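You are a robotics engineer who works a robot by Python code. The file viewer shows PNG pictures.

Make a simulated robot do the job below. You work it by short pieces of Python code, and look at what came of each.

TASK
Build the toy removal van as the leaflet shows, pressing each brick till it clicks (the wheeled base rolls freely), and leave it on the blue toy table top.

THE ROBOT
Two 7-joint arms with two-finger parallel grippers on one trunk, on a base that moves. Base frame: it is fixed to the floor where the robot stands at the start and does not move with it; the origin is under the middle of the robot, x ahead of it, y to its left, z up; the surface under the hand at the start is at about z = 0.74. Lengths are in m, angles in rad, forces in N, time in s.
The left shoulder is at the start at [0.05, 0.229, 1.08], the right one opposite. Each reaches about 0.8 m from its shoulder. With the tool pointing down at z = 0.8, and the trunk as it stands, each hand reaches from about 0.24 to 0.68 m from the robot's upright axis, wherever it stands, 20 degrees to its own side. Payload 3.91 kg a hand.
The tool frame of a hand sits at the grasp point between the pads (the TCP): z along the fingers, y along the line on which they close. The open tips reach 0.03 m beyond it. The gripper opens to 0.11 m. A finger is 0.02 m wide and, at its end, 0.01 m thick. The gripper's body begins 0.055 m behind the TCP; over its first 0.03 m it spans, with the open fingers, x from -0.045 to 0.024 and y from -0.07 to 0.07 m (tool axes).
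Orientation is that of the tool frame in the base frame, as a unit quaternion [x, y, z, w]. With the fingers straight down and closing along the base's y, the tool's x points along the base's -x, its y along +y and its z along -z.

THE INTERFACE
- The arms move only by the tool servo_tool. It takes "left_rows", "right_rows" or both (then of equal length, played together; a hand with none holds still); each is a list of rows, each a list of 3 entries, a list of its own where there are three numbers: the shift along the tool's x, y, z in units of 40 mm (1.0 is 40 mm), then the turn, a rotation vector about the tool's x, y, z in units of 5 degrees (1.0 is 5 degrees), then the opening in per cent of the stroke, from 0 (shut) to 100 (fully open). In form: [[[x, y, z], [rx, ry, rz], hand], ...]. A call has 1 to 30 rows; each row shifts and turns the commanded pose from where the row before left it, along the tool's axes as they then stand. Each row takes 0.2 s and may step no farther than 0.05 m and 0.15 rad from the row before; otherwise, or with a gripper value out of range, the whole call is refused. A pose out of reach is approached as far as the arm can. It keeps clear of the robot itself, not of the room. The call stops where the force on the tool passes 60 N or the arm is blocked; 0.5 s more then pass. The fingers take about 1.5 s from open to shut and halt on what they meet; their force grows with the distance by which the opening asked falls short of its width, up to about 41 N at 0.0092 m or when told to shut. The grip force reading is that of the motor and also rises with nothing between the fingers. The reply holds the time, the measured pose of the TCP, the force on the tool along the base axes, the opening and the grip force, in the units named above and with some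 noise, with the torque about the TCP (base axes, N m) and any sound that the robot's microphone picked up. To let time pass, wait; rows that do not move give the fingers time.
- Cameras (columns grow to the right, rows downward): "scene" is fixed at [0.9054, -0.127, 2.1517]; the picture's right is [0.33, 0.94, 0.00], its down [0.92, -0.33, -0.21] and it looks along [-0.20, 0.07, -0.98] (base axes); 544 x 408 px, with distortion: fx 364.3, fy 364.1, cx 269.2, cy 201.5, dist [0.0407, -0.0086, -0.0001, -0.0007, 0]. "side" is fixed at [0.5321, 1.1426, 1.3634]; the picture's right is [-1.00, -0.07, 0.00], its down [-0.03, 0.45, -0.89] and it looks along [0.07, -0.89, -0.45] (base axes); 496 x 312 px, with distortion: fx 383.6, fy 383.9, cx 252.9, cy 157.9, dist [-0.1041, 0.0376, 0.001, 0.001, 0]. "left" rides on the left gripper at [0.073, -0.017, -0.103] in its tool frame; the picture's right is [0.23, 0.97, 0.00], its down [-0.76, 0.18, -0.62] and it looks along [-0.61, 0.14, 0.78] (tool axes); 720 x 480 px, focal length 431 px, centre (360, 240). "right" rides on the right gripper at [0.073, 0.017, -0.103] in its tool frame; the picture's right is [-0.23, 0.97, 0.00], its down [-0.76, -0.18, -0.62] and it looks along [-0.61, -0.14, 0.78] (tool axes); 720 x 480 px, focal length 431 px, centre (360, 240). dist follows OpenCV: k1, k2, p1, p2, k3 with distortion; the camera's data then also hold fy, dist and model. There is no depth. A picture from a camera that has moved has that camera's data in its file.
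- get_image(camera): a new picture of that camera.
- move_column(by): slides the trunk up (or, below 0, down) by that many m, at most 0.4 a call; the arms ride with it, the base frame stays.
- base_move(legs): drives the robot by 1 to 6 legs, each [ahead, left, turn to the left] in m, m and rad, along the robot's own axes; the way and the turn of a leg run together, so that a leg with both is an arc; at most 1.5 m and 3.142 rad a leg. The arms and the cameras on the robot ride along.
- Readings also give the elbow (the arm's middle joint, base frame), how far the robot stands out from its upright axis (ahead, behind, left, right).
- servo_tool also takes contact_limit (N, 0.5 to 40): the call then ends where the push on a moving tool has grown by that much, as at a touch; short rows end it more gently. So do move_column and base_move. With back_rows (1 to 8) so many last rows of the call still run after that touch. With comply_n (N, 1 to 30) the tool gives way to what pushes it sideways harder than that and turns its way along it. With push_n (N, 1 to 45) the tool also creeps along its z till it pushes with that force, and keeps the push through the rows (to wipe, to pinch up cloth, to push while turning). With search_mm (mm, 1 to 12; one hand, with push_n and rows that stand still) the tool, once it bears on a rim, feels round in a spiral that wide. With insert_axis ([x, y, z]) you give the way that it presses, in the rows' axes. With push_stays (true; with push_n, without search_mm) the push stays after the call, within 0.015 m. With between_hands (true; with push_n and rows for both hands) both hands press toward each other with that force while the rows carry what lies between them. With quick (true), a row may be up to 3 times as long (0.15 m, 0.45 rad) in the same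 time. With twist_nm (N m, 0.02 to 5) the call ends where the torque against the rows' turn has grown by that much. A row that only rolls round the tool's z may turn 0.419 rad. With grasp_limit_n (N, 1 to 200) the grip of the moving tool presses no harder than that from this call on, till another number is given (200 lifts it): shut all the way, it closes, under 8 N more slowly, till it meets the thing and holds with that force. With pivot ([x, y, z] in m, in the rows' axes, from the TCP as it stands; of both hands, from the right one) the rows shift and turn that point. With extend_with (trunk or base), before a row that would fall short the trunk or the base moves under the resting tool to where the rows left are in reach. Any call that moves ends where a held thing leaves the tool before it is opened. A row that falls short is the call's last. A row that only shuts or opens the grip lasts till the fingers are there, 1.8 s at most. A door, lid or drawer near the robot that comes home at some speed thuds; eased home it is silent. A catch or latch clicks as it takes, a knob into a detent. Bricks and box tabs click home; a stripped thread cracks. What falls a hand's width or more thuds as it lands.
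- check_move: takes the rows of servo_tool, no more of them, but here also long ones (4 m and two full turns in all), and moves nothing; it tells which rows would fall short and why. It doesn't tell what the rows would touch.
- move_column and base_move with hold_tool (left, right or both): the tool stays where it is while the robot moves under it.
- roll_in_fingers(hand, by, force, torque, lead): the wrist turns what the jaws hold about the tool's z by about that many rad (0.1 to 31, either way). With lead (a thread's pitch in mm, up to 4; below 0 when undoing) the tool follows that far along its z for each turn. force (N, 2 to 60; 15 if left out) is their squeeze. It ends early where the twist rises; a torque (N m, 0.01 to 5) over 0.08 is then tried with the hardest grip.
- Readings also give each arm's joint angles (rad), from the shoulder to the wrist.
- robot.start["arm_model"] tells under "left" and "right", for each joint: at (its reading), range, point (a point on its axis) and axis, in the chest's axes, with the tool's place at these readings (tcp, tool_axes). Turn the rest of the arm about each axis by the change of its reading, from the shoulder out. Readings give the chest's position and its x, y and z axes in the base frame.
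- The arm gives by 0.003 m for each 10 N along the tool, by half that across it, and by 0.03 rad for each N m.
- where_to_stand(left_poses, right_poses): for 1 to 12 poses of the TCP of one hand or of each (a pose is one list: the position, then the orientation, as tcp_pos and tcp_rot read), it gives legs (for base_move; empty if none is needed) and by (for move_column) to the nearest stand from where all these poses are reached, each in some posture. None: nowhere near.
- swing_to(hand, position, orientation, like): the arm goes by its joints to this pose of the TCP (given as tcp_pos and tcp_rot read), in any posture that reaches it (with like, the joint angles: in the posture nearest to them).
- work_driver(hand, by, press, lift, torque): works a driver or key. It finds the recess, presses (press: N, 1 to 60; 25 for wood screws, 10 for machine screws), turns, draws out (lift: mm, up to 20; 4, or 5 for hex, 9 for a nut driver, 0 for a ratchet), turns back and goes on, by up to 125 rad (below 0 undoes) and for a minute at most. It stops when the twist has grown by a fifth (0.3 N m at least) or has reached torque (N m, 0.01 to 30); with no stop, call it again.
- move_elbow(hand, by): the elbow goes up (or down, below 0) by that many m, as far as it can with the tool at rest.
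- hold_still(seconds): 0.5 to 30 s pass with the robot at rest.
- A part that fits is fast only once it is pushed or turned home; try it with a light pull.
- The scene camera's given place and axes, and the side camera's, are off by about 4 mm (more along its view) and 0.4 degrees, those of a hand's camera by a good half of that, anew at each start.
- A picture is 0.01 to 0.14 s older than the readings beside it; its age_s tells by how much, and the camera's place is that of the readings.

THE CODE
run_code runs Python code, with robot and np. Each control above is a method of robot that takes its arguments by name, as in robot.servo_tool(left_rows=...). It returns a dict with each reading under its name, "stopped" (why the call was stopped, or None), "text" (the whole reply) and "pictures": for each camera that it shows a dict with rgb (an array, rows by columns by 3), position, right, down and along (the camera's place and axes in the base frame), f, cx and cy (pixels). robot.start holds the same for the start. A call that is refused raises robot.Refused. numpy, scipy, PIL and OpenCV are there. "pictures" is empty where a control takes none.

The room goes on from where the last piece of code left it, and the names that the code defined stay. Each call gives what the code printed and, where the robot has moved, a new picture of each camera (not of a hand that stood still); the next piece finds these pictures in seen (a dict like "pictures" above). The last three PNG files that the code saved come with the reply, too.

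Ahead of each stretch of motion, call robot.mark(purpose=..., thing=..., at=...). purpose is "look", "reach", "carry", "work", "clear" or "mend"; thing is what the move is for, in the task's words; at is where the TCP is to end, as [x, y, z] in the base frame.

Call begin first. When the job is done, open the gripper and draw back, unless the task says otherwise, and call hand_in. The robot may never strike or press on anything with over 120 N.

Request:
begin()

```text
The code runs in /workdir/runs/start0.
time: 0.0
left_tcp_pos: [0.3554, 0.2177, 1.0419]
left_tcp_rot: [-0.001, 1.0, -0.002, 0.001]
left_wrist_force: [-0.5, -0.4, 0.7]
left_torque: [-0.02, 0.0, -0.01]
left_width: 0.1099
left_grip_force: 0.0
left_joint angles: [-0.515, 2.292, 0.857, 2.089, 2.201, -1.431, 0.951]
left_elbow: [0.1684, 0.4535, 1.2606]
right_tcp_pos: [0.4046, -0.0966, 1.0548]
right_tcp_rot: [0.0, 1.0, 0.0, 0.0]
right_wrist_force: [0.0, -0.7, 0.0]
right_torque: [-0.01, 0.02, 0.01]
right_width: 0.1099
right_grip_force: 0.0
right_joint angles: [1.665, 0.485, -1.141, 1.789, -1.372, 2.009, -1.777]
right_elbow: [0.3292, -0.3553, 1.1128]
trunk travel left (down, up): [-0.3, 0.203]
robot x, y, heading: [-0.0036, -0.0026, -0.003]
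stands out: [0.45, 0.295, 0.523, 0.424]
chest position: [0.0001, 0.0004, 1.0811]
chest axes: [[1.0, 0.0, 0.0], [0.0, 1.0, 0.0], [0.0, 0.0, 1.0]]
at 0 s; pictures: scene, right, left, side
```

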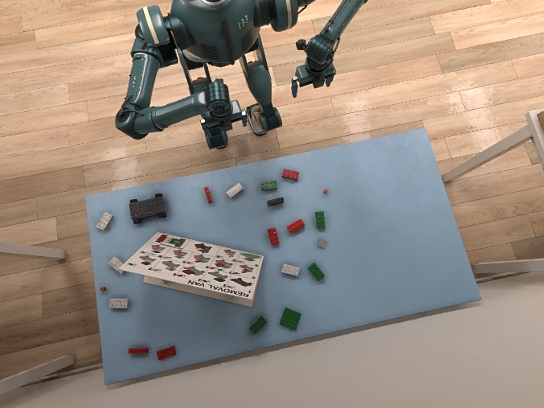

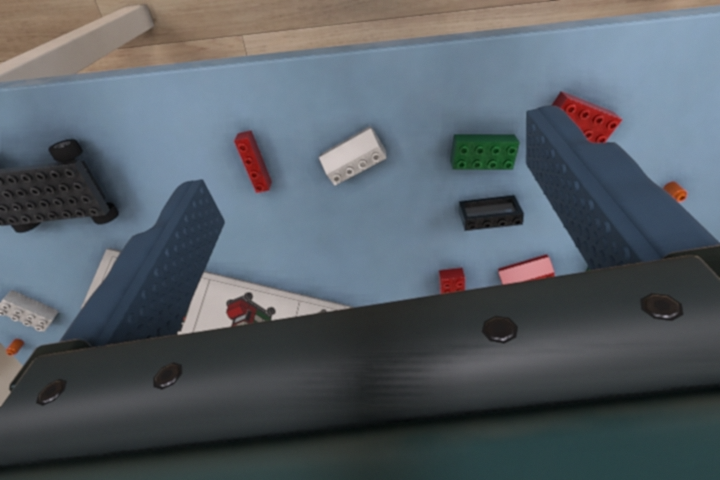

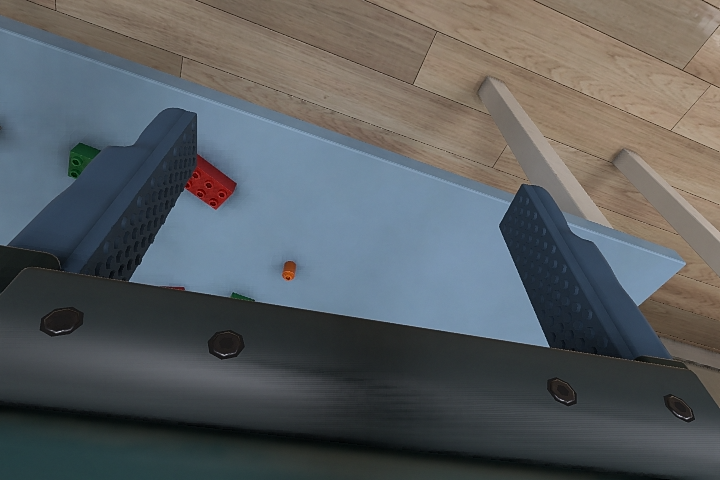

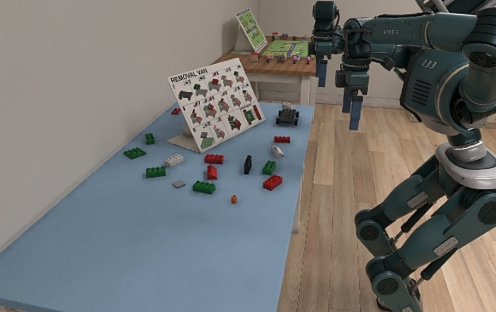

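```python
from PIL import Image
import cv2, os
print(robot.start.keys())
P=robot.start['pictures']
for k,v in P.items():
    print(k,{a:(b if a!='rgb' else b.shape) for a,b in v.items()})
def up(img,box,s,name):
    x0,y0,x1,y1=box
    im=Image.fromarray(img[y0:y1,x0:x1]).resize((int((x1-x0)*s),int((y1-y0)*s)),Image.LANCZOS); im.save(name)
up(P['scene']['rgb'],(80,150,350,380),4.5,'a.png')
up(P['side']['rgb'],(110,40,320,220),6,'b.png')
print(robot.start['arm_model'])
print(os.getcwd())
```

```text
dict_keys(['stopped', 'text', 'time', 'left_tcp_pos', 'left_tcp_rot', 'left_wrist_force', 'left_torque', 'left_width', 'left_grip_force', 'left_joint angles', 'left_elbow', 'right_tcp_pos', 'right_tcp_rot', 'right_wrist_force', 'right_torque', 'right_width', 'right_grip_force', 'right_joint angles', 'right_elbow', 'trunk travel left (down, up)', 'robot x, y, heading', 'stands out', 'chest position', 'chest axes', 'pictures', 'arm_model'])
scene {'position': array([ 0.9054, -0.127 ,  2.1517]), 'right': array([0.3339, 0.9426, 0.    ]), 'down': array([ 0.922 , -0.3266, -0.2079]), 'along': array([-0.196 ,  0.0694, -0.9781]), 'f': 364.3, 'cx': 269.2, 'cy': 201.5, 'fy': 364.1, 'dist': array([ 0.0407, -0.0086, -0.0001, -0.0007,  0.    ]), 'model': 'radial', 'age_s': 0.031, 'rgb': (408, 544, 3)}
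right {'position': array([ 0.3321, -0.0807,  1.1581]), 'right': array([0.2274, 0.9738, 0.0021]), 'down': array([ 0.7612, -0.1791,  0.6232]), 'along': array([ 0.6072, -0.1401, -0.7821]), 'f': 430.8, 'cx': 360.0, 'cy': 240.0, 'age_s': 0.043, 'rgb': (480, 720, 3)}
left {'position': array([0.2814, 0.2018, 1.1451]), 'right': array([-2.283e-01,  9.736e-01, -9.000e-04]), 'down': array([0.7587, 0.1784, 0.6265]), 'along': array([ 0.6101,  0.1424, -0.7794]), 'f': 430.8, 'cx': 360.0, 'cy': 240.0, 'age_s': 0.02, 'rgb': (480, 720, 3)}
side {'position': array([0.5321, 1.1426, 1.3634]), 'right': array([-0.9973, -0.0736,  0.    ]), 'down': array([-0.0331,  0.4484, -0.8932]), 'along': array([ 0.0658, -0.8908, -0.4496]), 'f': 383.6, 'cx': 252.9, 'cy': 157.9, 'fy': 383.9, 'dist': array([-0.1041,  0.0376,  0.001 ,  0.001 ,  0.    ]), 'model': 'radial', 'age_s': 0.041, 'rgb': (312, 496, 3)}
{'left': {'at': [-0.5154, 2.29249, 0.85748, 2.08916, 2.20016, -1.43187, 0.95138], 'range': [[-1.15192, 2.96706], [-0.40143, 2.56563], [-2.56563, 2.56563], [0.03491, 2.51327], [-2.86234, 2.86234], [-2.00713, 2.00713], [-3.00197, 3.00197]], 'point': [[0.05, 0.1646, 0.0], [0.05, 0.229, 0.0], [0.0803, 0.2988, 0.0535], [0.1679, 0.4517, 0.1816], [0.2373, 0.3825, 0.1803], [0.3549, 0.2181, 0.1525], [0.355, 0.218, 0.0975]], 'axis': [[0.0, -1.0, 0.0], [0.8701, 0.0, -0.4929], [-0.3256, -0.7507, -0.5748], [0.4158, 0.4323, -0.8001], [-0.5763, 0.8059, 0.136], [-0.8135, -0.5815, -0.0013], [-0.0025, 0.0013, 1.0]], 'slides': [False, False, False, False, False, False, False], 'tcp': [0.3554, 0.2178, -0.0375], 'tool_axes': [[-1.0, -0.0013, -0.0025], [-0.0012, 1.0, -0.0013], [0.0025, -0.0013, -1.0]]}, 'right': {'at': [1.66435, 0.4859, -1.14197, 1.78826, -1.37218, 2.00975, -1.77622], 'range': [[-1.15192, 2.96706], [-0.40143,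 2.56563], [-2.56563, 2.56563], [0.03491, 2.51327], [-2.86234, 2.86234], [-2.00713, 2.00713], [-3.00197, 3.00197]], 'point': [[0.05, -0.1646, 0.0], [0.05, -0.229, 0.0], [0.1319, -0.2724, 0.0077], [0.3306, -0.3577, 0.0347], [0.3672, -0.2783, 0.079], [0.405, -0.0975, 0.1658], [0.405, -0.0975, 0.1108]], 'axis': [[0.0, -1.0, 0.0], [0.0933, 0.0, -0.9956], [0.8804, -0.4669, 0.0825], [-0.2782, -0.3677, 0.8874], [0.185, 0.886, 0.4251], [-0.9789, 0.2043, 0.0002], [-0.0001, 0.0002, -1.0]], 'slides': [False, False, False, False, False, False, False], 'tcp': [0.4049, -0.0975, -0.0242], 'tool_axes': [[-1.0, 0.0003, 0.0001], [0.0003, 1.0, 0.0002], [-0.0001, 0.0002, -1.0]]}}
/workdir/runs/start0
at 0 s; pictures: a.png, b.png
```

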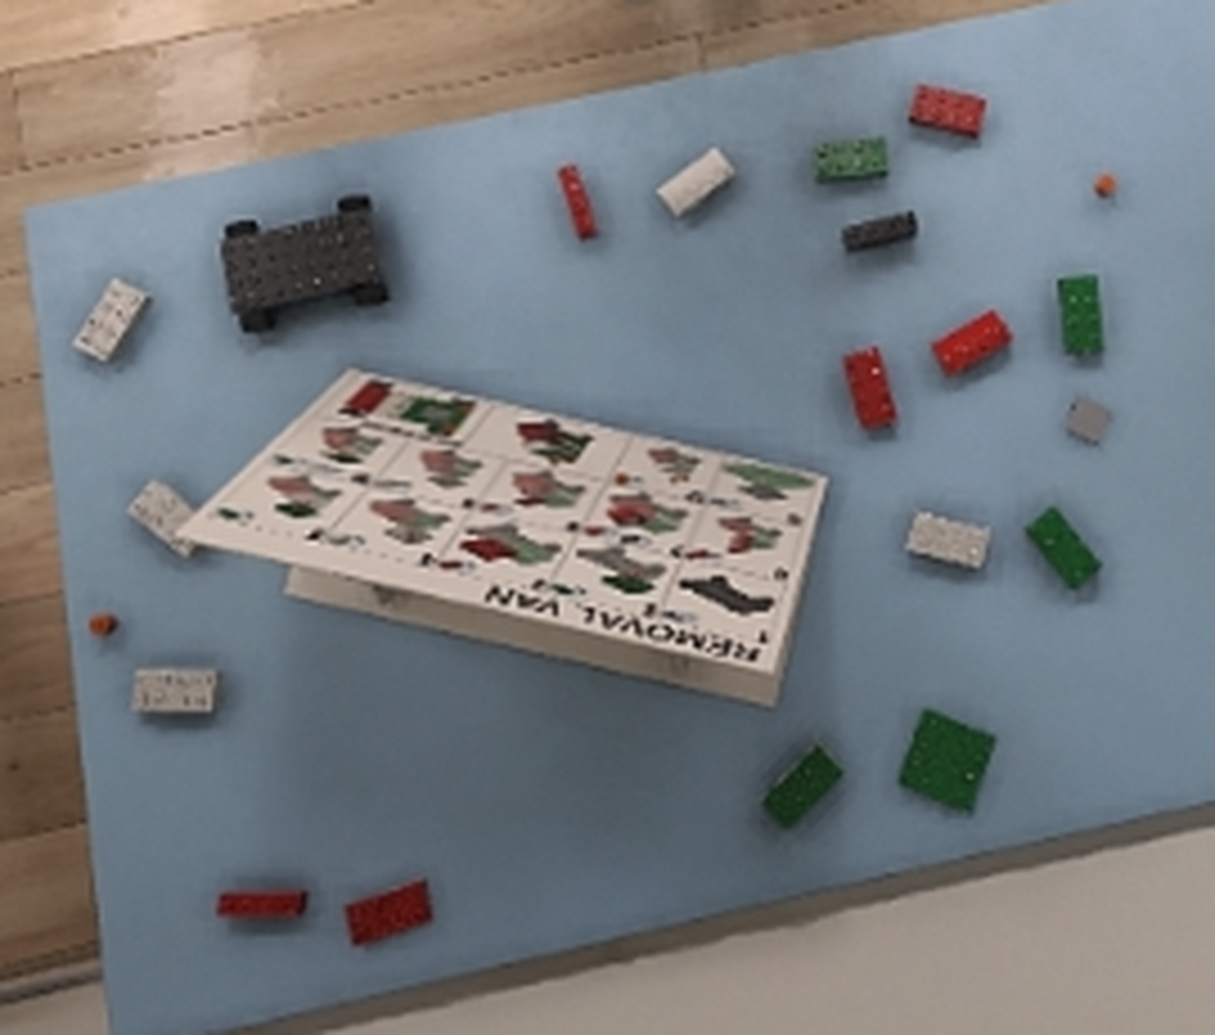

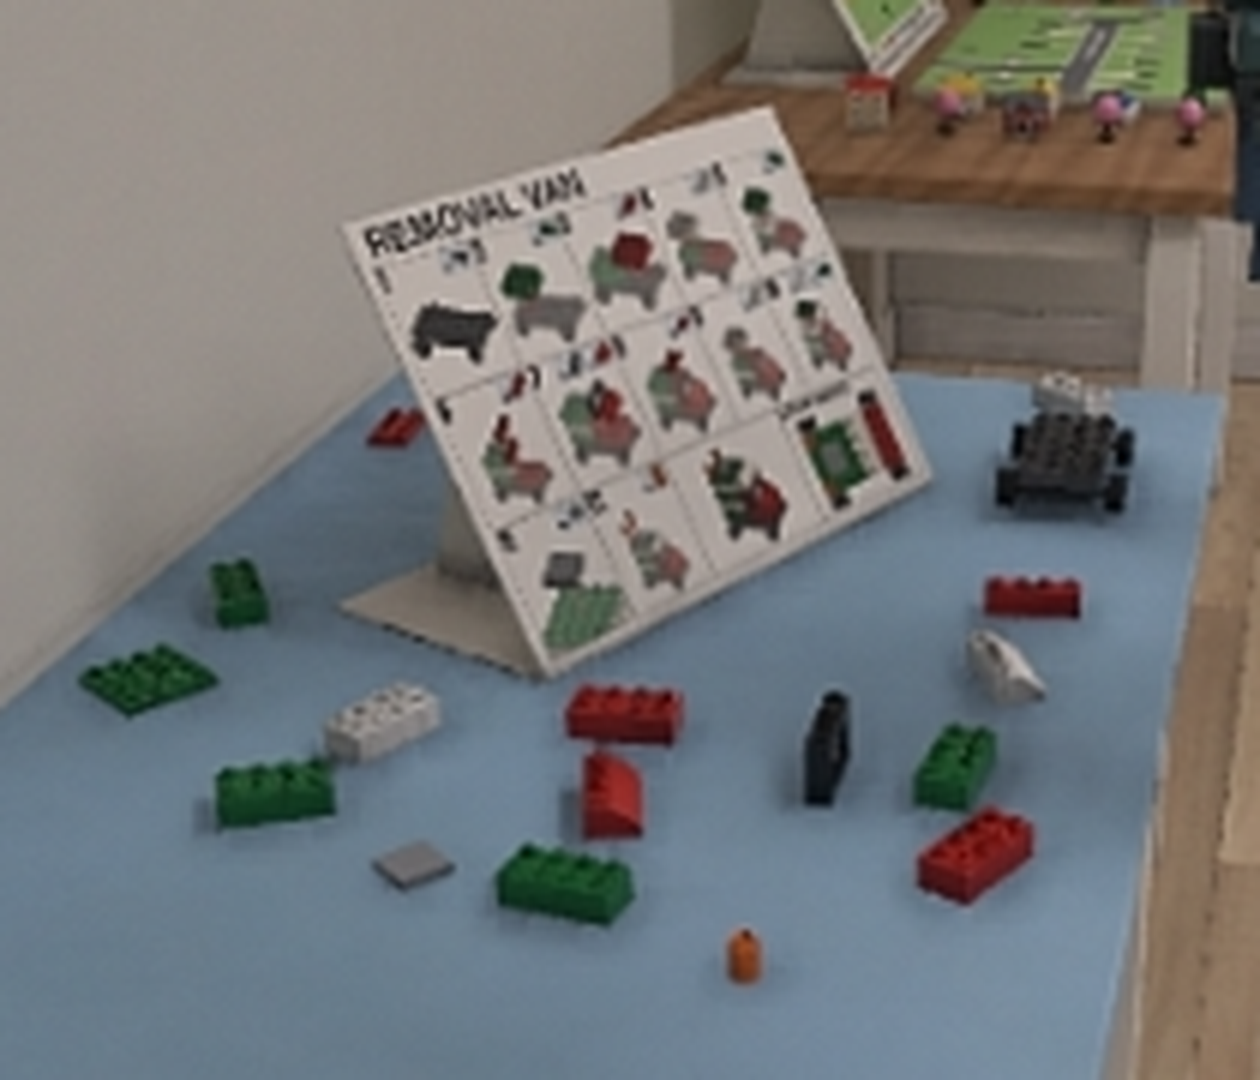

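```python
from scipy.spatial.transform import Rotation as Rot
import json, pickle
np.set_printoptions(precision=4,suppress=True,linewidth=150)
def Kof(p): return np.array([[p['f'],0,p['cx']],[0,p.get('fy',p['f']),p['cy']],[0,0,1.]])
def Rof(p):
    M=np.array([p['right'],p['down'],p['along']],float)
    U,_,V=np.linalg.svd(M); return U@V
def ray(p,uv):
    uv=np.array(uv,float).reshape(-1,1,2)
    n=cv2.undistortPoints(uv,Kof(p),np.array(p.get('dist',np.zeros(5)),float)).reshape(-1,2)
    d=np.c_[n,np.ones(len(n))]@Rof(p)
    return d/np.linalg.norm(d,axis=1,keepdims=True)
def bp(p,uv,z):
    d=ray(p,uv); t=(z-p['position'][2])/d[:,2]
    return (p['position']+d*t[:,None]).squeeze()
def proj(p,X):
    X=np.array(X,float).reshape(-1,3)
    c=(X-p['position'])@Rof(p).T
    uv,_=cv2.projectPoints(c,np.zeros(3),np.zeros(3),Kof(p),np.array(p.get('dist',np.zeros(5)),float))
    return uv.reshape(-1,2).squeeze()
def tri(obs):
    A=np.zeros((3,3));b=np.zeros(3)
    for p,uv in obs:
        d=ray(p,uv)[0];M=np.eye(3)-np.outer(d,d);A+=M;b+=M@p['position']
    X=np.linalg.solve(A,b)
    return X,[np.round(proj(p,X)-uv,1) for p,uv in obs]
S=P['scene'];D=P['side']
def sa(x,y): return (80+x/4.5-.5,150+y/4.5-.5)
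def sb(x,y): return (110+x/6-.5,40+y/6-.5)
for n,a,b in [('TL',(778,676),(344,226)),('TR',(176,539),(772,106)),('BR',(352,369),(932,475)),('BL',(828,474),(548,674)),('orange',(1105,185),(744,955)),('tile',(1088,419),(413,863)),('plate',(948,760),(148,680)),('red14',(578,202),(1032,592))]:
    print(n,tri([(S,sa(*a)),(D,sb(*b))]))
items={'base':(305,260),'w1':(113,320),'w2':(165,515),'or1':(103,625),'w3':(175,691),'r14b':(262,904),'r24far':(389,912),'r14a':(578,202),'wslope':(695,182),'g1':(850,160),'r1':(947,110),'window':(879,231),'or2':(1105,185),'g2':(1080,315),'rslope':(972,343),'r2':(870,388),'tile':(1088,419),'w4':(948,540),'g3':(1063,548),'g4':(802,787),'gplate':(948,760)}
for k,v in items.items(): print(k,bp(S,sa(*v),0.755))
print(bp(S,[(86,196),(425,128),(481,299),(105,384)],0.74))
```

```text
TL (array([ 0.9455, -0.1956,  1.0049]), [array([-0.1, -0.2]), array([-0.2,  0. ])])
TR (array([ 0.7223, -0.5526,  1.0042]), [array([0.1, 0.1]), array([ 0.1, -0. ])])
BR (array([ 0.595 , -0.4712,  0.7486]), [array([0.3, 0.6]), array([ 0.6, -0.1])])
BL (array([ 0.8157, -0.1167,  0.7463]), [array([0.4, 0.6]), array([ 0.7, -0.1])])
orange (array([0.658 , 0.1958, 0.7495]), [array([0.2, 0.3]), array([ 0.4, -0.1])])
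tile (array([0.8452, 0.1089, 0.7423]), [array([0.4, 0.5]), array([ 0.7, -0.1])])
plate (array([ 1.0673, -0.1003,  0.7411]), [array([0.5, 0.6]), array([ 0.7, -0. ])])
red14 (array([ 0.52  , -0.245 ,  0.7547]), [array([0.2, 0.4]), array([ 0.4, -0.1])])
base [ 0.489  -0.4822  0.755 ]
w1 [ 0.4852 -0.6492  0.755 ]
w2 [ 0.6598 -0.6488  0.755 ]
or1 [ 0.7294 -0.7179  0.755 ]
w3 [ 0.8    -0.6759  0.755 ]
r14b [ 0.9813 -0.6513  0.755 ]
r24far [ 1.0212 -0.5589  0.755 ]
r14a [ 0.5182 -0.2453  0.755 ]
wslope [ 0.5352 -0.1434  0.755 ]
g1 [ 0.5617 -0.0087  0.755 ]
r1 [0.5473 0.0875 0.755 ]
window [ 0.6304 -0.0062  0.755 ]
or2 [0.6577 0.1943 0.755 ]
g2 [0.7579 0.1321 0.755 ]
rslope [0.7497 0.0359 0.755 ]
r2 [ 0.757  -0.0596  0.755 ]
tile [0.8436 0.1061 0.755 ]
w4 [ 0.8988 -0.0409  0.755 ]
g3 [0.9369 0.0474 0.755 ]
g4 [ 1.0432 -0.2201  0.755 ]
gplate [ 1.0632 -0.1015  0.755 ]
[[ 0.3612 -0.6986  0.74  ]
 [ 0.5453  0.6793  0.74  ]
 [ 1.2321  0.5889  0.74  ]
 [ 1.05   -0.7922  0.74  ]]
at 0 s; pictures: none, as the robot has not moved
```

```python
r=robot.get_image(camera='scene'); print(r.keys()); print(r['text'])
def grab(cam,n=1):
    ps=[robot.get_image(camera=cam)['pictures'][cam] for i in range(n)]
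    p=dict(ps[-1]); p['rgb']=np.mean([q['rgb'].astype(np.float32) for q in ps],0)
    p['position']=np.mean([q['position'] for q in ps],0)
    for k in ('right','down','along'): p[k]=np.mean([q[k] for q in ps],0)
    return p
S0=grab('scene',8); D0=grab('side',8)
def u8(a): return np.clip(a,0,255).astype(np.uint8)
def rect(p,O,ex,ey,w,h,res,interp=cv2.INTER_CUBIC):
    xs=(np.arange(int(w/res))+.5)*res; ys=(np.arange(int(h/res))+.5)*res
    X=O+xs[None,:,None]*ex+ys[:,None,None]*ey
    c=(X.reshape(-1,3)-p['position'])@Rof(p).T
    x=c[:,0]/c[:,2];y=c[:,1]/c[:,2]
    d=p.get('dist')
    if d is not None:
        r2=x*x+y*y;k=1+d[0]*r2+d[1]*r2*r2
        x,y=x*k+2*d[2]*x*y+d[3]*(r2+2*x*x), y*k+d[2]*(r2+2*y*y)+2*d[3]*x*y
    u=(x*p['f']+p['cx']).reshape(len(ys),len(xs)).astype(np.float32);v=(y*p.get('fy',p['f'])+p['cy']).reshape(len(ys),len(xs)).astype(np.float32)
    return cv2.remap(p['rgb'].astype(np.float32),u,v,interp)
LTL=np.array([0.9455,-0.1956,1.0049]);LTR=np.array([0.7223,-0.5526,1.0042]);LBL=np.array([0.8157,-0.1167,0.7463])
lex=(LTR-LTL)/np.linalg.norm(LTR-LTL);ley=(LBL-LTL);ley-=lex*(ley@lex);ley/=np.linalg.norm(ley)
Image.fromarray(u8(rect(S0,LTL,lex,ley,0.42,0.3,0.0004))).save('a.png')
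Image.fromarray(u8(rect(D0,LTL,lex,ley,0.42,0.3,0.0004))).save('b.png')
```

```text
dict_keys(['stopped', 'text', 'taken', 'pictures'])
taken
at 0 s; pictures: a.png, b.png
```

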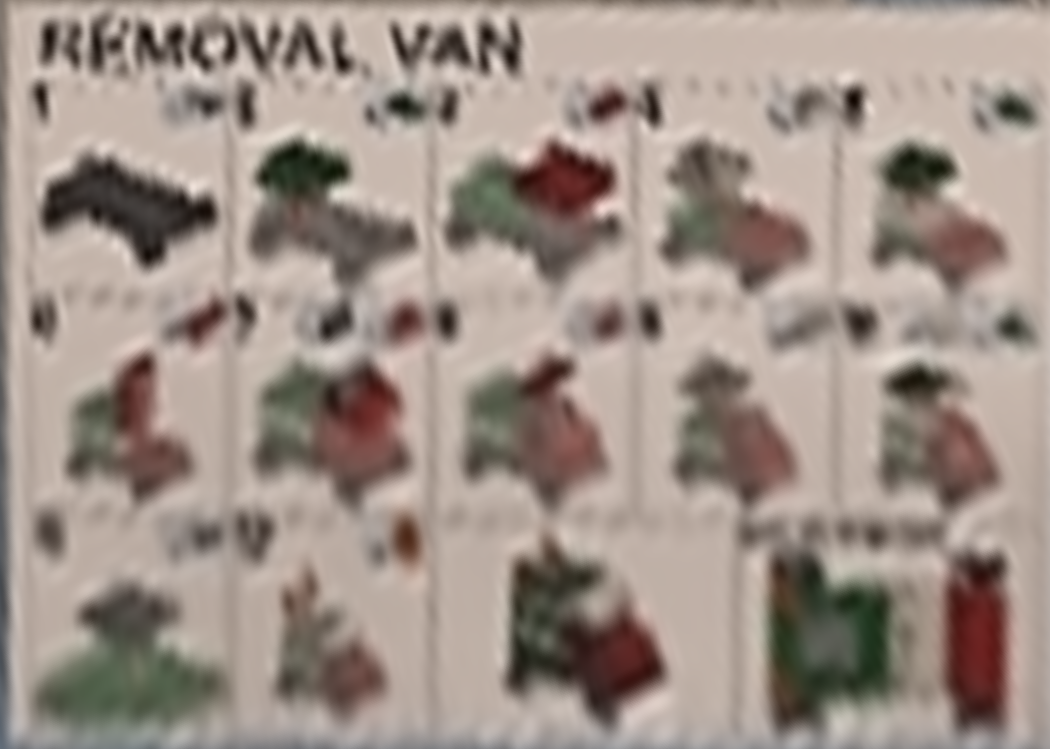

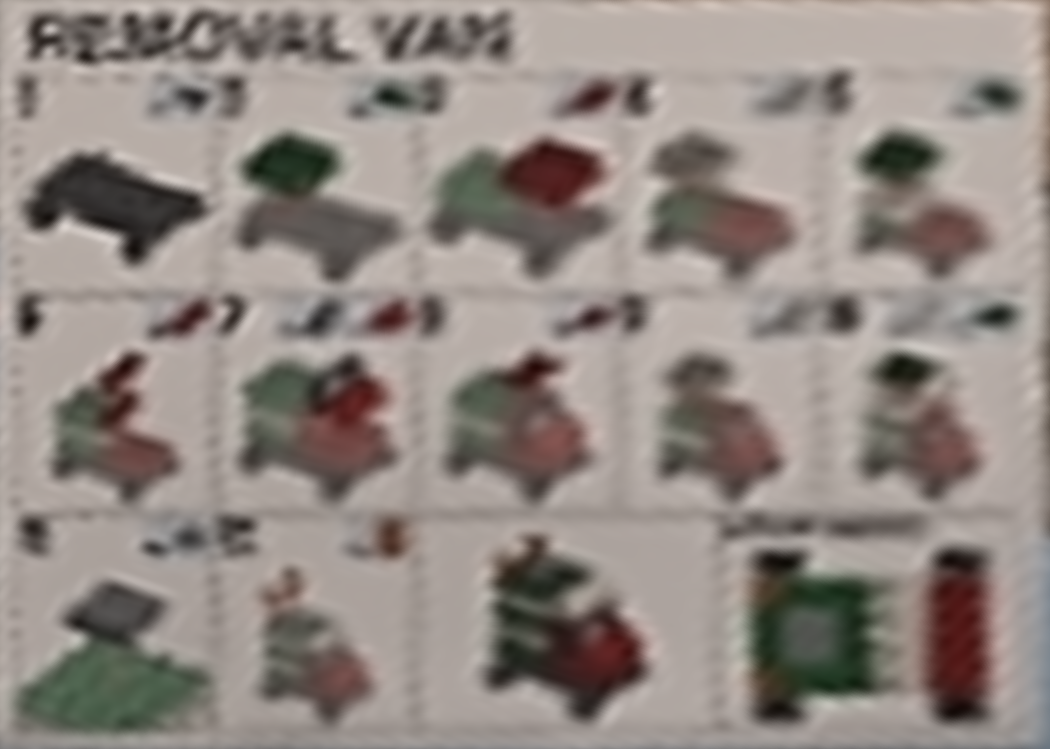

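```python
from scipy.spatial.transform import Slerp
ST={k:robot.start[k] for k in robot.start if k not in('pictures','arm_model','text')}
def upd(r):
    for k in r:
        if k not in('pictures','text'): ST[k]=r[k]
    return r
def pose(h): return np.array(ST[h+'_tcp_pos'],float),Rot.from_quat(ST[h+'_tcp_rot'])
OPEN={'left':100.,'right':100.}
def Rdown(yaw_deg,tilt=0):
    # yaw 0: fingers close along base y, camera on the robot's side; tilt>0 swings the tips forward
    return Rot.from_euler('z',yaw_deg,degrees=True)*Rot.from_euler('y',-tilt,degrees=True)*Rot.from_quat([0,1,0,0])
CAMT={'right':(np.array([0.073,0.017,-0.103]),None),'left':(np.array([0.073,-0.017,-0.103]),None)}
for h in ('left','right'):
    p,R=pose(h); c=P[h]
    CAMT[h]=(R.inv().apply(c['position']-p),R.inv().apply(Rof(c)))
    print(h,CAMT[h])
def camat(h,p,R):
    t,A=CAMT[h];A=R.apply(A)
    return dict(position=p+R.apply(t),right=A[0],down=A[1],along=A[2],f=430.8,cx=360.,cy=240.)
def torows(p0,R0,seq):
    rows=[];p,R=p0,R0
    for q,Q,g in seq:
        d=R.inv().apply(q-p)/0.04; w=np.degrees((R.inv()*Q).as_rotvec())/5
        rows.append([[float(x) for x in d],[float(x) for x in w],float(g)]);p,R=q,Q
    return rows
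ln=np.cross(lex,ley); ln=-ln if ln[2]<0 else ln
print(ln)
def viewpose(u,v,dist,yaw,tilt,px=(375,150)):
    R=Rdown(yaw,tilt);c=camat('right',np.zeros(3),R)
    d=ray(c,px)[0];X=LTL+u*lex+v*ley
    return X-d*dist-c['position'],R
def simview(h,p,R,name):
    c=camat(h,p,R);im=P[h]['rgb'].copy()
    for i in range(6):
        a=proj(c,[LTL+lex*(0.01+i*0.08)+ley*0.03,LTL+lex*(0.01+i*0.08)+ley*0.29]).astype(int);cv2.line(im,tuple(map(int,a[0])),tuple(map(int,a[1])),(255,255,0),1)
    for j in range(4):
        a=proj(c,[LTL+lex*0.01+ley*(0.03+j*0.0867),LTL+lex*0.41+ley*(0.03+j*0.0867)]).astype(int);cv2.line(im,tuple(map(int,a[0])),tuple(map(int,a[1])),(255,255,0),1)
    Image.fromarray(im).save(name)
pv,Rv=viewpose(0.13,0.16,0.30,-25,30)
print(pv,(pv+Rv.apply([0,0,0.03])-LTL)@ln)
simview('right',pv,Rv,'a.png')
print(robot.check_move(right_rows=torows(*pose('right'),[(pv,Rv,100)]))['text'])
```

```text
left (array([ 0.0738, -0.0162, -0.1033]), array([[ 0.2263,  0.974 , -0.0035],
       [-0.7603,  0.1744, -0.6257],
       [-0.6088,  0.1443,  0.7801]]))
right (array([ 0.0725,  0.0159, -0.1033]), array([[-0.2274,  0.9738, -0.0021],
       [-0.7613, -0.1791, -0.6232],
       [-0.6072, -0.1401,  0.7821]]))
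[-0.7316  0.4564  0.5065]
[ 0.6871 -0.2016  0.9784] 0.14687596361960387
every row is in reach
at 0 s; pictures: scene, side, a.png
```

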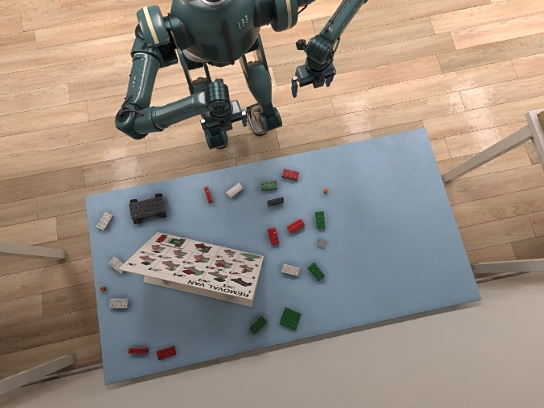

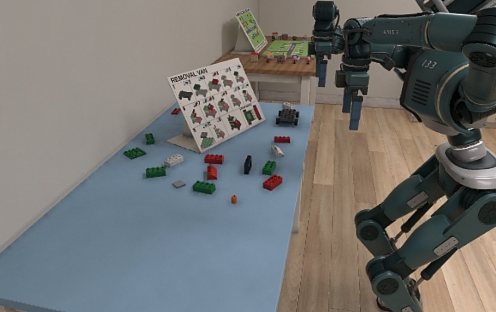

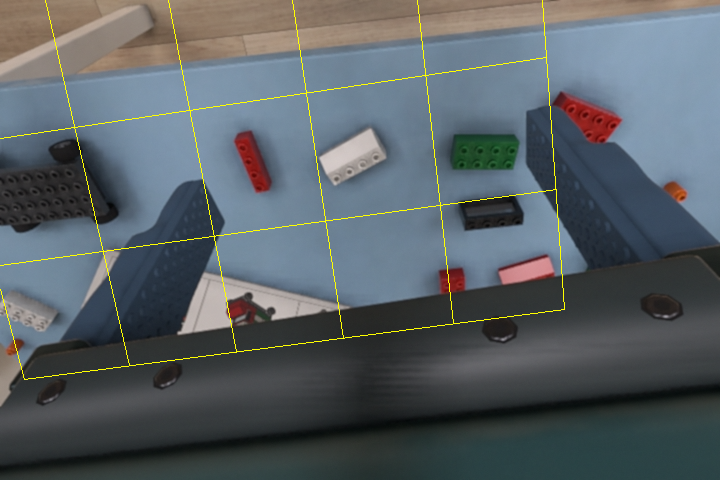

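```python
up(u8(D0['rgb']),(280,0,496,312),3.5,'a.png')
up(u8(S0['rgb']),(0,0,544,408),2.4,'b.png')
def P7(p,R): return [float(x) for x in p]+[float(x) for x in R.as_quat()]
for n,p,yaw in [('r14b',(0.9813,-0.6513,0.77),-20),('r24far',(1.0212,-0.5589,0.77),0),('g4',(1.0432,-0.2201,0.77),0),('gplate',(1.0632,-0.1015,0.77),0),('g3',(0.9369,0.0474,0.77),0)]:
    for h in('right','left'):
        r=robot.where_to_stand(**{h+'_poses':[P7(p,Rdown(yaw))]})
        print(n,h,r['text'] if r else None)
```

```text
r14b right legs: [[0.675, -0.975, 0.0], [0.0, 0.0, 1.047]]
by: 0.0
r14b left legs: [[0.675, -0.975, 0.0]]
by: 0.0
r24far right legs: [[0.675, -0.975, 0.0], [0.0, 0.0, 1.047]]
by: -0.1
r24far left legs: [[0.675, -0.975, 0.0]]
by: 0.0
g4 right legs: None
by: None
g4 left legs: None
by: None
gplate right legs: None
by: None
gplate left legs: None
by: None
g3 right legs: [[0.225, 0.075, 0.0], [0.0, 0.0, 1.047]]
by: -0.1
g3 left legs: [[0.225, 0.0, 0.0], [0.0, 0.0, -1.047]]
by: -0.1
at 0 s; pictures: scene, side, a.png, b.png
```

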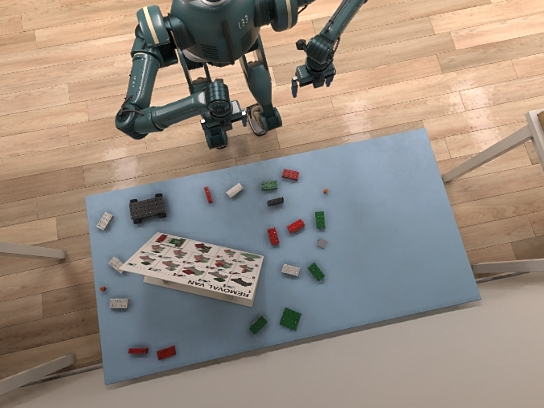

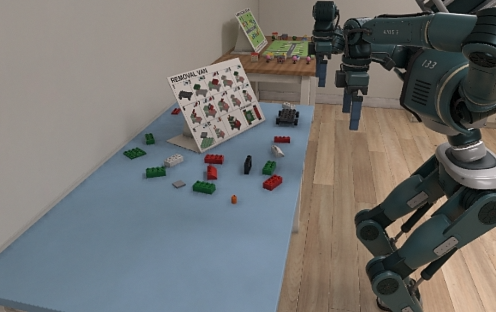

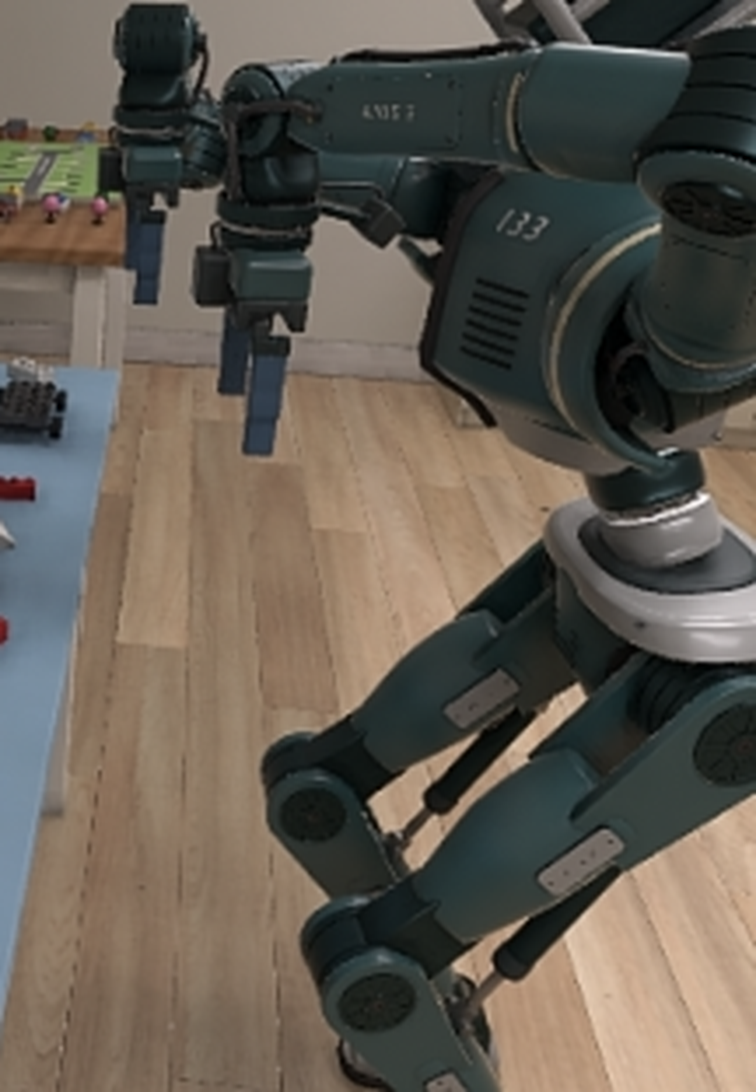

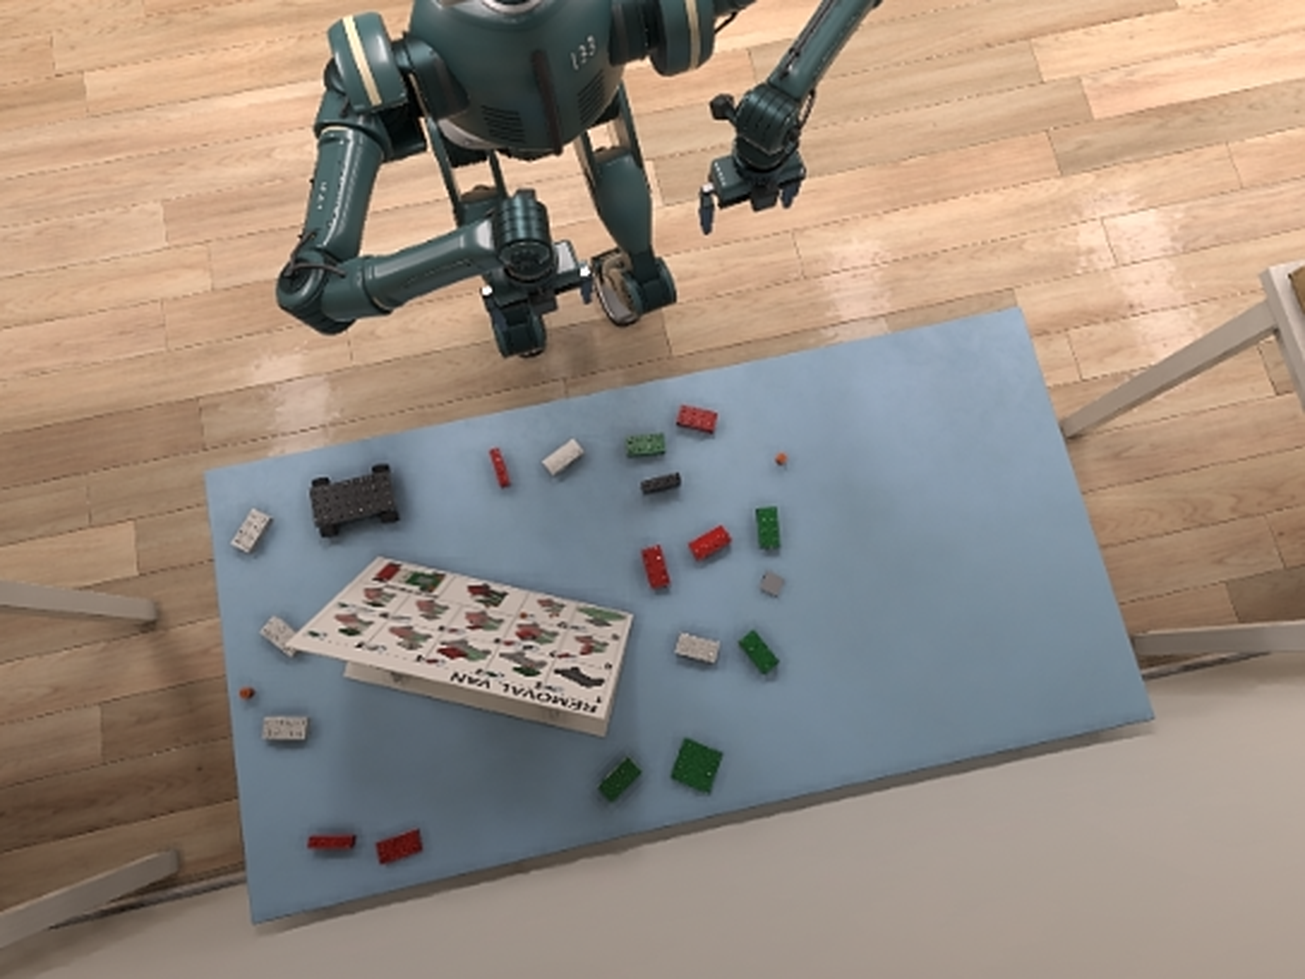

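```python
def plan(p0,R0,g0,wps,v=0.22,w=28.,minrows=2,ease=True):
    """wps: list of (p,R,g). Smooth path through rounded waypoints, sampled every 0.2 s."""
    Ps=[np.array(p0,float)]+[np.array(a[0],float) for a in wps];Rs=[R0]+[a[1] for a in wps];Gs=[g0]+[a[2] for a in wps]
    T=[0.]
    for i in range(1,len(Ps)):
        T.append(T[-1]+max(np.linalg.norm(Ps[i]-Ps[i-1])/v,np.degrees((Rs[i-1].inv()*Rs[i]).magnitude())/w,1e-3))
    T=np.array(T);sl=Slerp(T,Rot.concatenate(Rs));Ps=np.array(Ps)
    n=max(minrows,int(np.ceil(T[-1]/0.2))+(1 if ease else 0))
    wt=np.ones(n)
    if ease and n>2: wt[0]=wt[-1]=0.5
    ts=np.cumsum(wt)/wt.sum()*T[-1];ts[-1]=T[-1]
    return [(np.array([np.interp(t,T,Ps[:,k]) for k in range(3)]),sl(t),float(np.interp(t,T,Gs))) for t in ts]
def show(r):
    out=['t=%.1f'%r.get('time',-1),'stopped=%s'%r['stopped']]
    print(*out)
    for h in('left','right'):
        if h+'_tcp_pos' in r:
            p,R=pose(h);z=R.apply([0,0,1]);y=R.apply([0,1,0])
            print(' ',h,p,'z',z.round(3),'yaw %.1f'%np.degrees(np.arctan2(-y[0],y[1])),'F',r.get(h+'_wrist_force'),'T',r.get(h+'_torque'),'w',r.get(h+'_width'),'g',r.get(h+'_grip_force'))
    known=('time','left_','right_','trunk','robot x','stands','chest')
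    for l in r['text'].split('\n'):
        if not l.startswith(known): print('  >',l)
def play(seqs,quiet=False,**kw):
    n=max(len(s) for s in seqs.values())
    seqs={h:s+[s[-1]]*(n-len(s)) for h,s in seqs.items()}
    rows={h:torows(*pose(h),s) for h,s in seqs.items()}
    for i in range(0,n,30):
        r=upd(robot.servo_tool(**{h+'_rows':rows[h][i:i+30] for h in rows},**kw))
        for h in rows: OPEN[h]=rows[h][i:i+30][-1][2]
        if r['stopped']: break
    if not quiet: show(r)
    return r
def go(h,wps,v=0.22,w=30.,minrows=2,ease=True,quiet=False,**kw):
    return play({h:plan(*pose(h),OPEN[h],wps,v,w,minrows,ease)},quiet=quiet,**kw)
def chk(h,wps,v=0.22,w=30.):
    s=plan(*pose(h),OPEN[h],wps,v,w)
    if len(s)>30: s=[s[int(i)] for i in np.linspace(0,len(s)-1,30)]
    return robot.check_move(**{h+'_rows':torows(*pose(h),s)})['text']
pv,Rv=viewpose(0.11,0.16,0.29,-25,32,px=(385,135))
print(pv,chk('right',[(pv,Rv,100)]))
robot.mark(purpose='look',thing='leaflet',at=list(map(float,pv)))
r=go('right',[(pv,Rv,100)])
print(r['text'])
V1=grab('right',8)
Image.fromarray(u8(rect(V1,LTL,lex,ley,0.28,0.3,0.00022))).save('a.png')
```

```text
[ 0.7018 -0.1964  0.9755] every row is in reach
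t=2.3 stopped=None
  left [0.3553 0.2177 1.042 ] z [ 0.004 -0.004 -1.   ] yaw 0.1 F [0.8, -0.1, -1.1] T [0.01, 0.01, -0.01] w 0.1099 g 0.1
  right [ 0.702  -0.1981  0.9785] z [ 0.478 -0.227 -0.849] yaw -24.8 F [0.0, 0.2, -0.3] T [0.01, -0.01, 0.01] w 0.1099 g 0.1
  > right joints allow a turn about the tool's z of: [5.236, -0.873]
time: 2.3
left_tcp_pos: [0.3553, 0.2177, 1.042]
left_tcp_rot: [-0.001, 1.0, -0.002, 0.002]
left_wrist_force: [0.8, -0.1, -1.1]
left_torque: [0.01, 0.01, -0.01]
left_width: 0.1099
left_grip_force: 0.1
left_joint angles: [-0.513, 2.293, 0.859, 2.087, 2.203, -1.435, 0.951]
left_elbow: [0.1706, 0.4514, 1.2608]
right_tcp_pos: [0.702, -0.1981, 0.9785]
right_tcp_rot: [0.206, 0.939, -0.062, 0.268]
right_wrist_force: [0.0, 0.2, -0.3]
right_torque: [0.01, -0.01, 0.01]
right_width: 0.1099
right_grip_force: 0.1
right_joint angles: [1.705, 0.298, -1.637, 0.876, -1.937, 1.344, -2.091]
right_elbow: [0.3485, -0.3032, 1.1176]
right joints allow a turn about the tool's z of: [5.236, -0.873]
trunk travel left (down, up): [-0.3, 0.203]
robot x, y, heading: [-0.0036, -0.0026, -0.003]
stands out: [0.751, 0.295, 0.523, 0.364]
chest position: [-0.0008, -0.0005, 1.0785]
chest axes: [[1.0, 0.0, 0.0001], [0.0, 1.0, 0.0], [-0.0001, 0.0, 1.0]]
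at 2 s; pictures: scene, right, side, a.png
```

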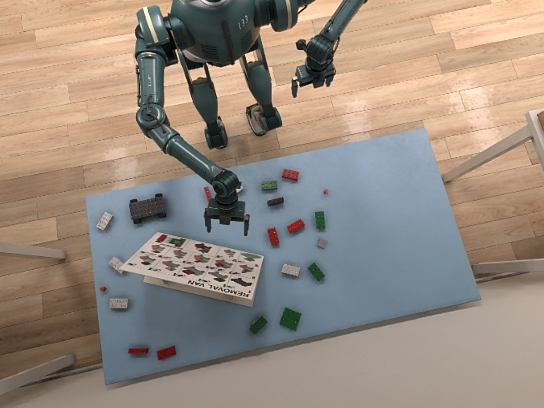

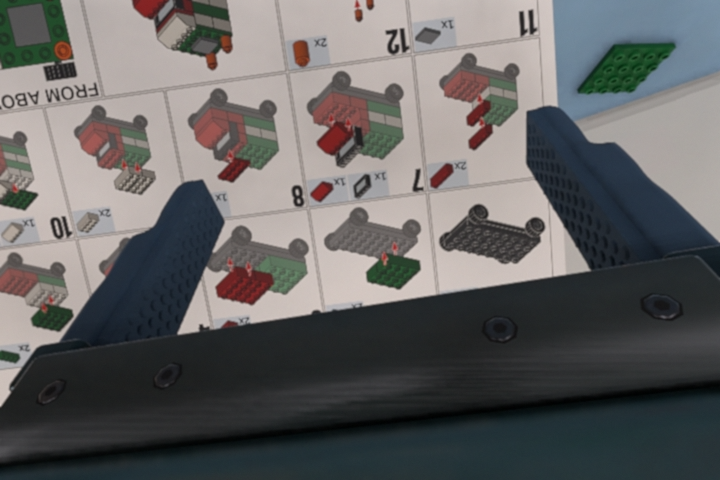

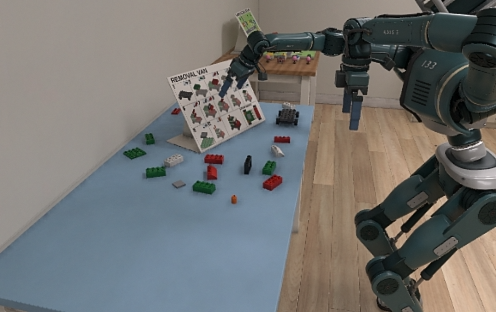

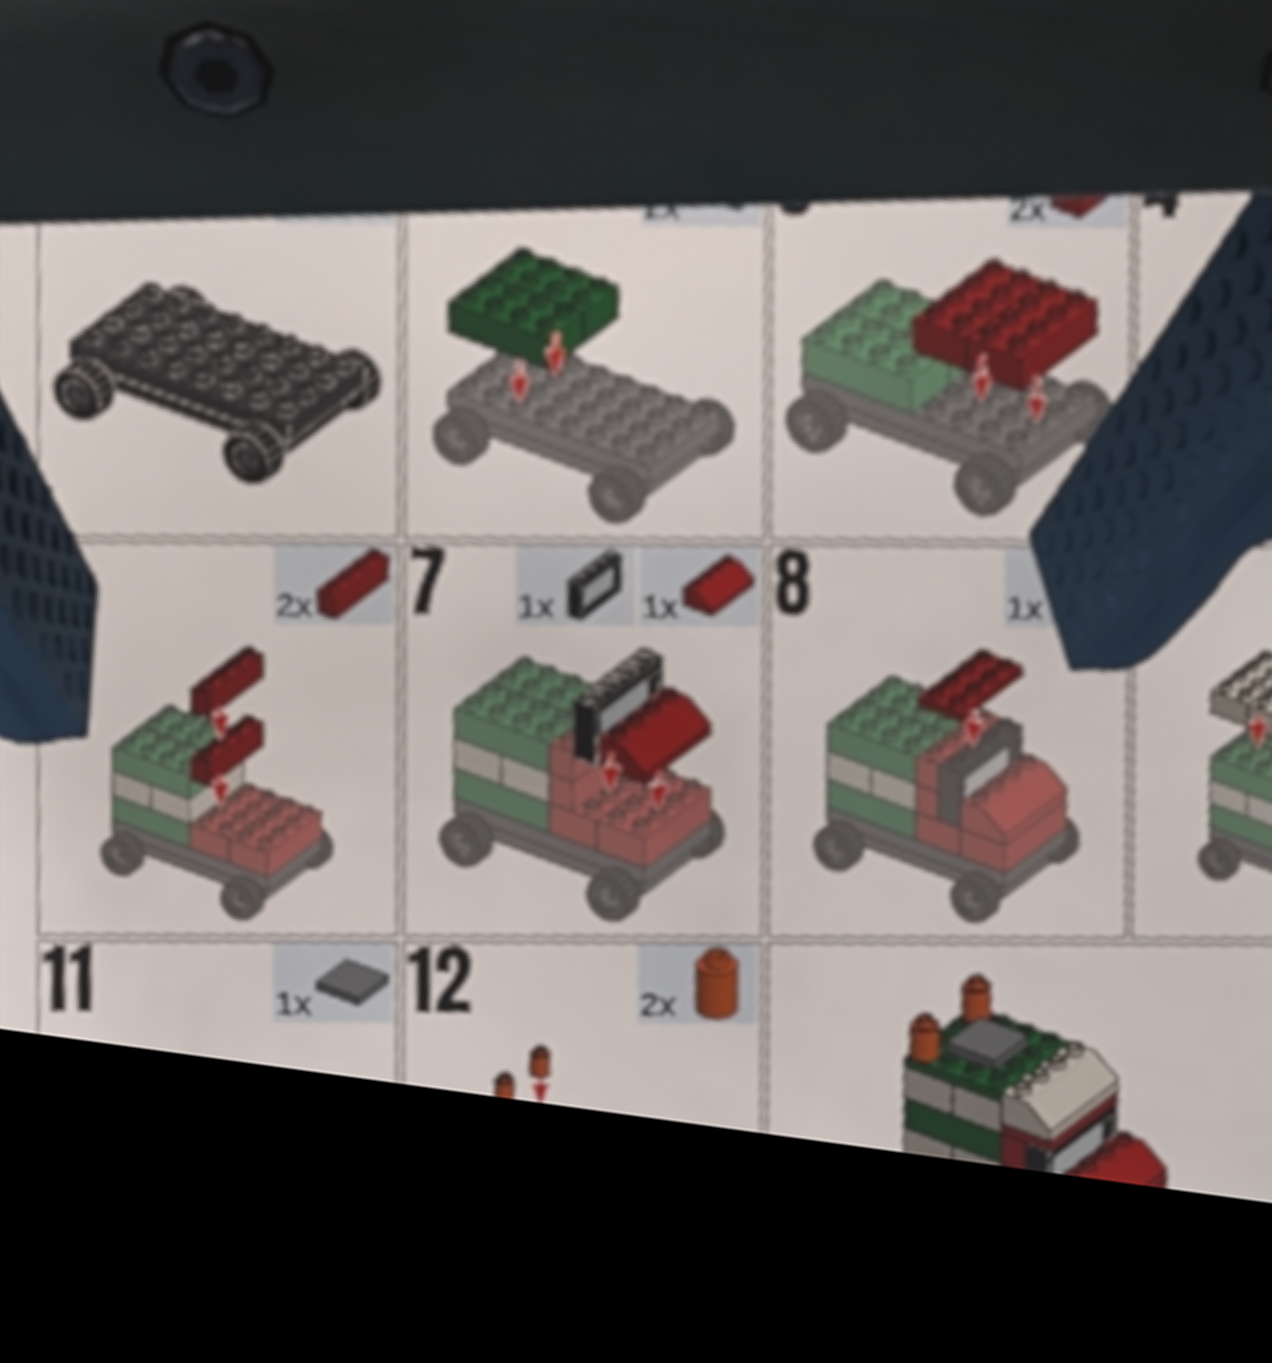

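```python
V1['pose']=pose('right')
pv2,Rv2=viewpose(0.325,0.17,0.30,-30,32,px=(378,125))
simview('right',pv2,Rv2,'c.png')
print(pv2,chk('right',[(pv2,Rv2,100)]))
robot.mark(purpose='look',thing='leaflet',at=list(map(float,pv2)))
r=go('right',[(pv2,Rv2,100)])
V2=grab('right',8);V2['pose']=pose('right')
Image.fromarray(u8(rect(V2,LTL+lex*0.14,lex,ley,0.29,0.3,0.00022))).save('a.png')
def sharp(a,s=5,k=1.2):
    b=cv2.GaussianBlur(a,(0,0),s);return a+(a-b)*k
Image.fromarray(u8(1.2*sharp(rect(V1,LTL+ley*0.04,lex,ley,0.26,0.17,0.00016),7))).save('b.png')
```

```text
[ 0.5865 -0.3607  0.978 ] every row is in reach
t=4.1 stopped=None
  left [0.3554 0.2178 1.0418] z [ 0.002 -0.004 -1.   ] yaw 0.1 F [1.3, 0.1, -1.2] T [-0.02, 0.03, 0.0] w 0.1099 g 0.1
  right [ 0.585  -0.3608  0.9738] z [ 0.461 -0.262 -0.848] yaw -30.1 F [-0.1, -0.4, -0.6] T [-0.01, 0.01, 0.0] w 0.1099 g 0.0
  > right joints allow a turn about the tool's z of: [5.061, -1.047]
at 4 s; pictures: scene, right, side, c.png, a.png, b.png
```

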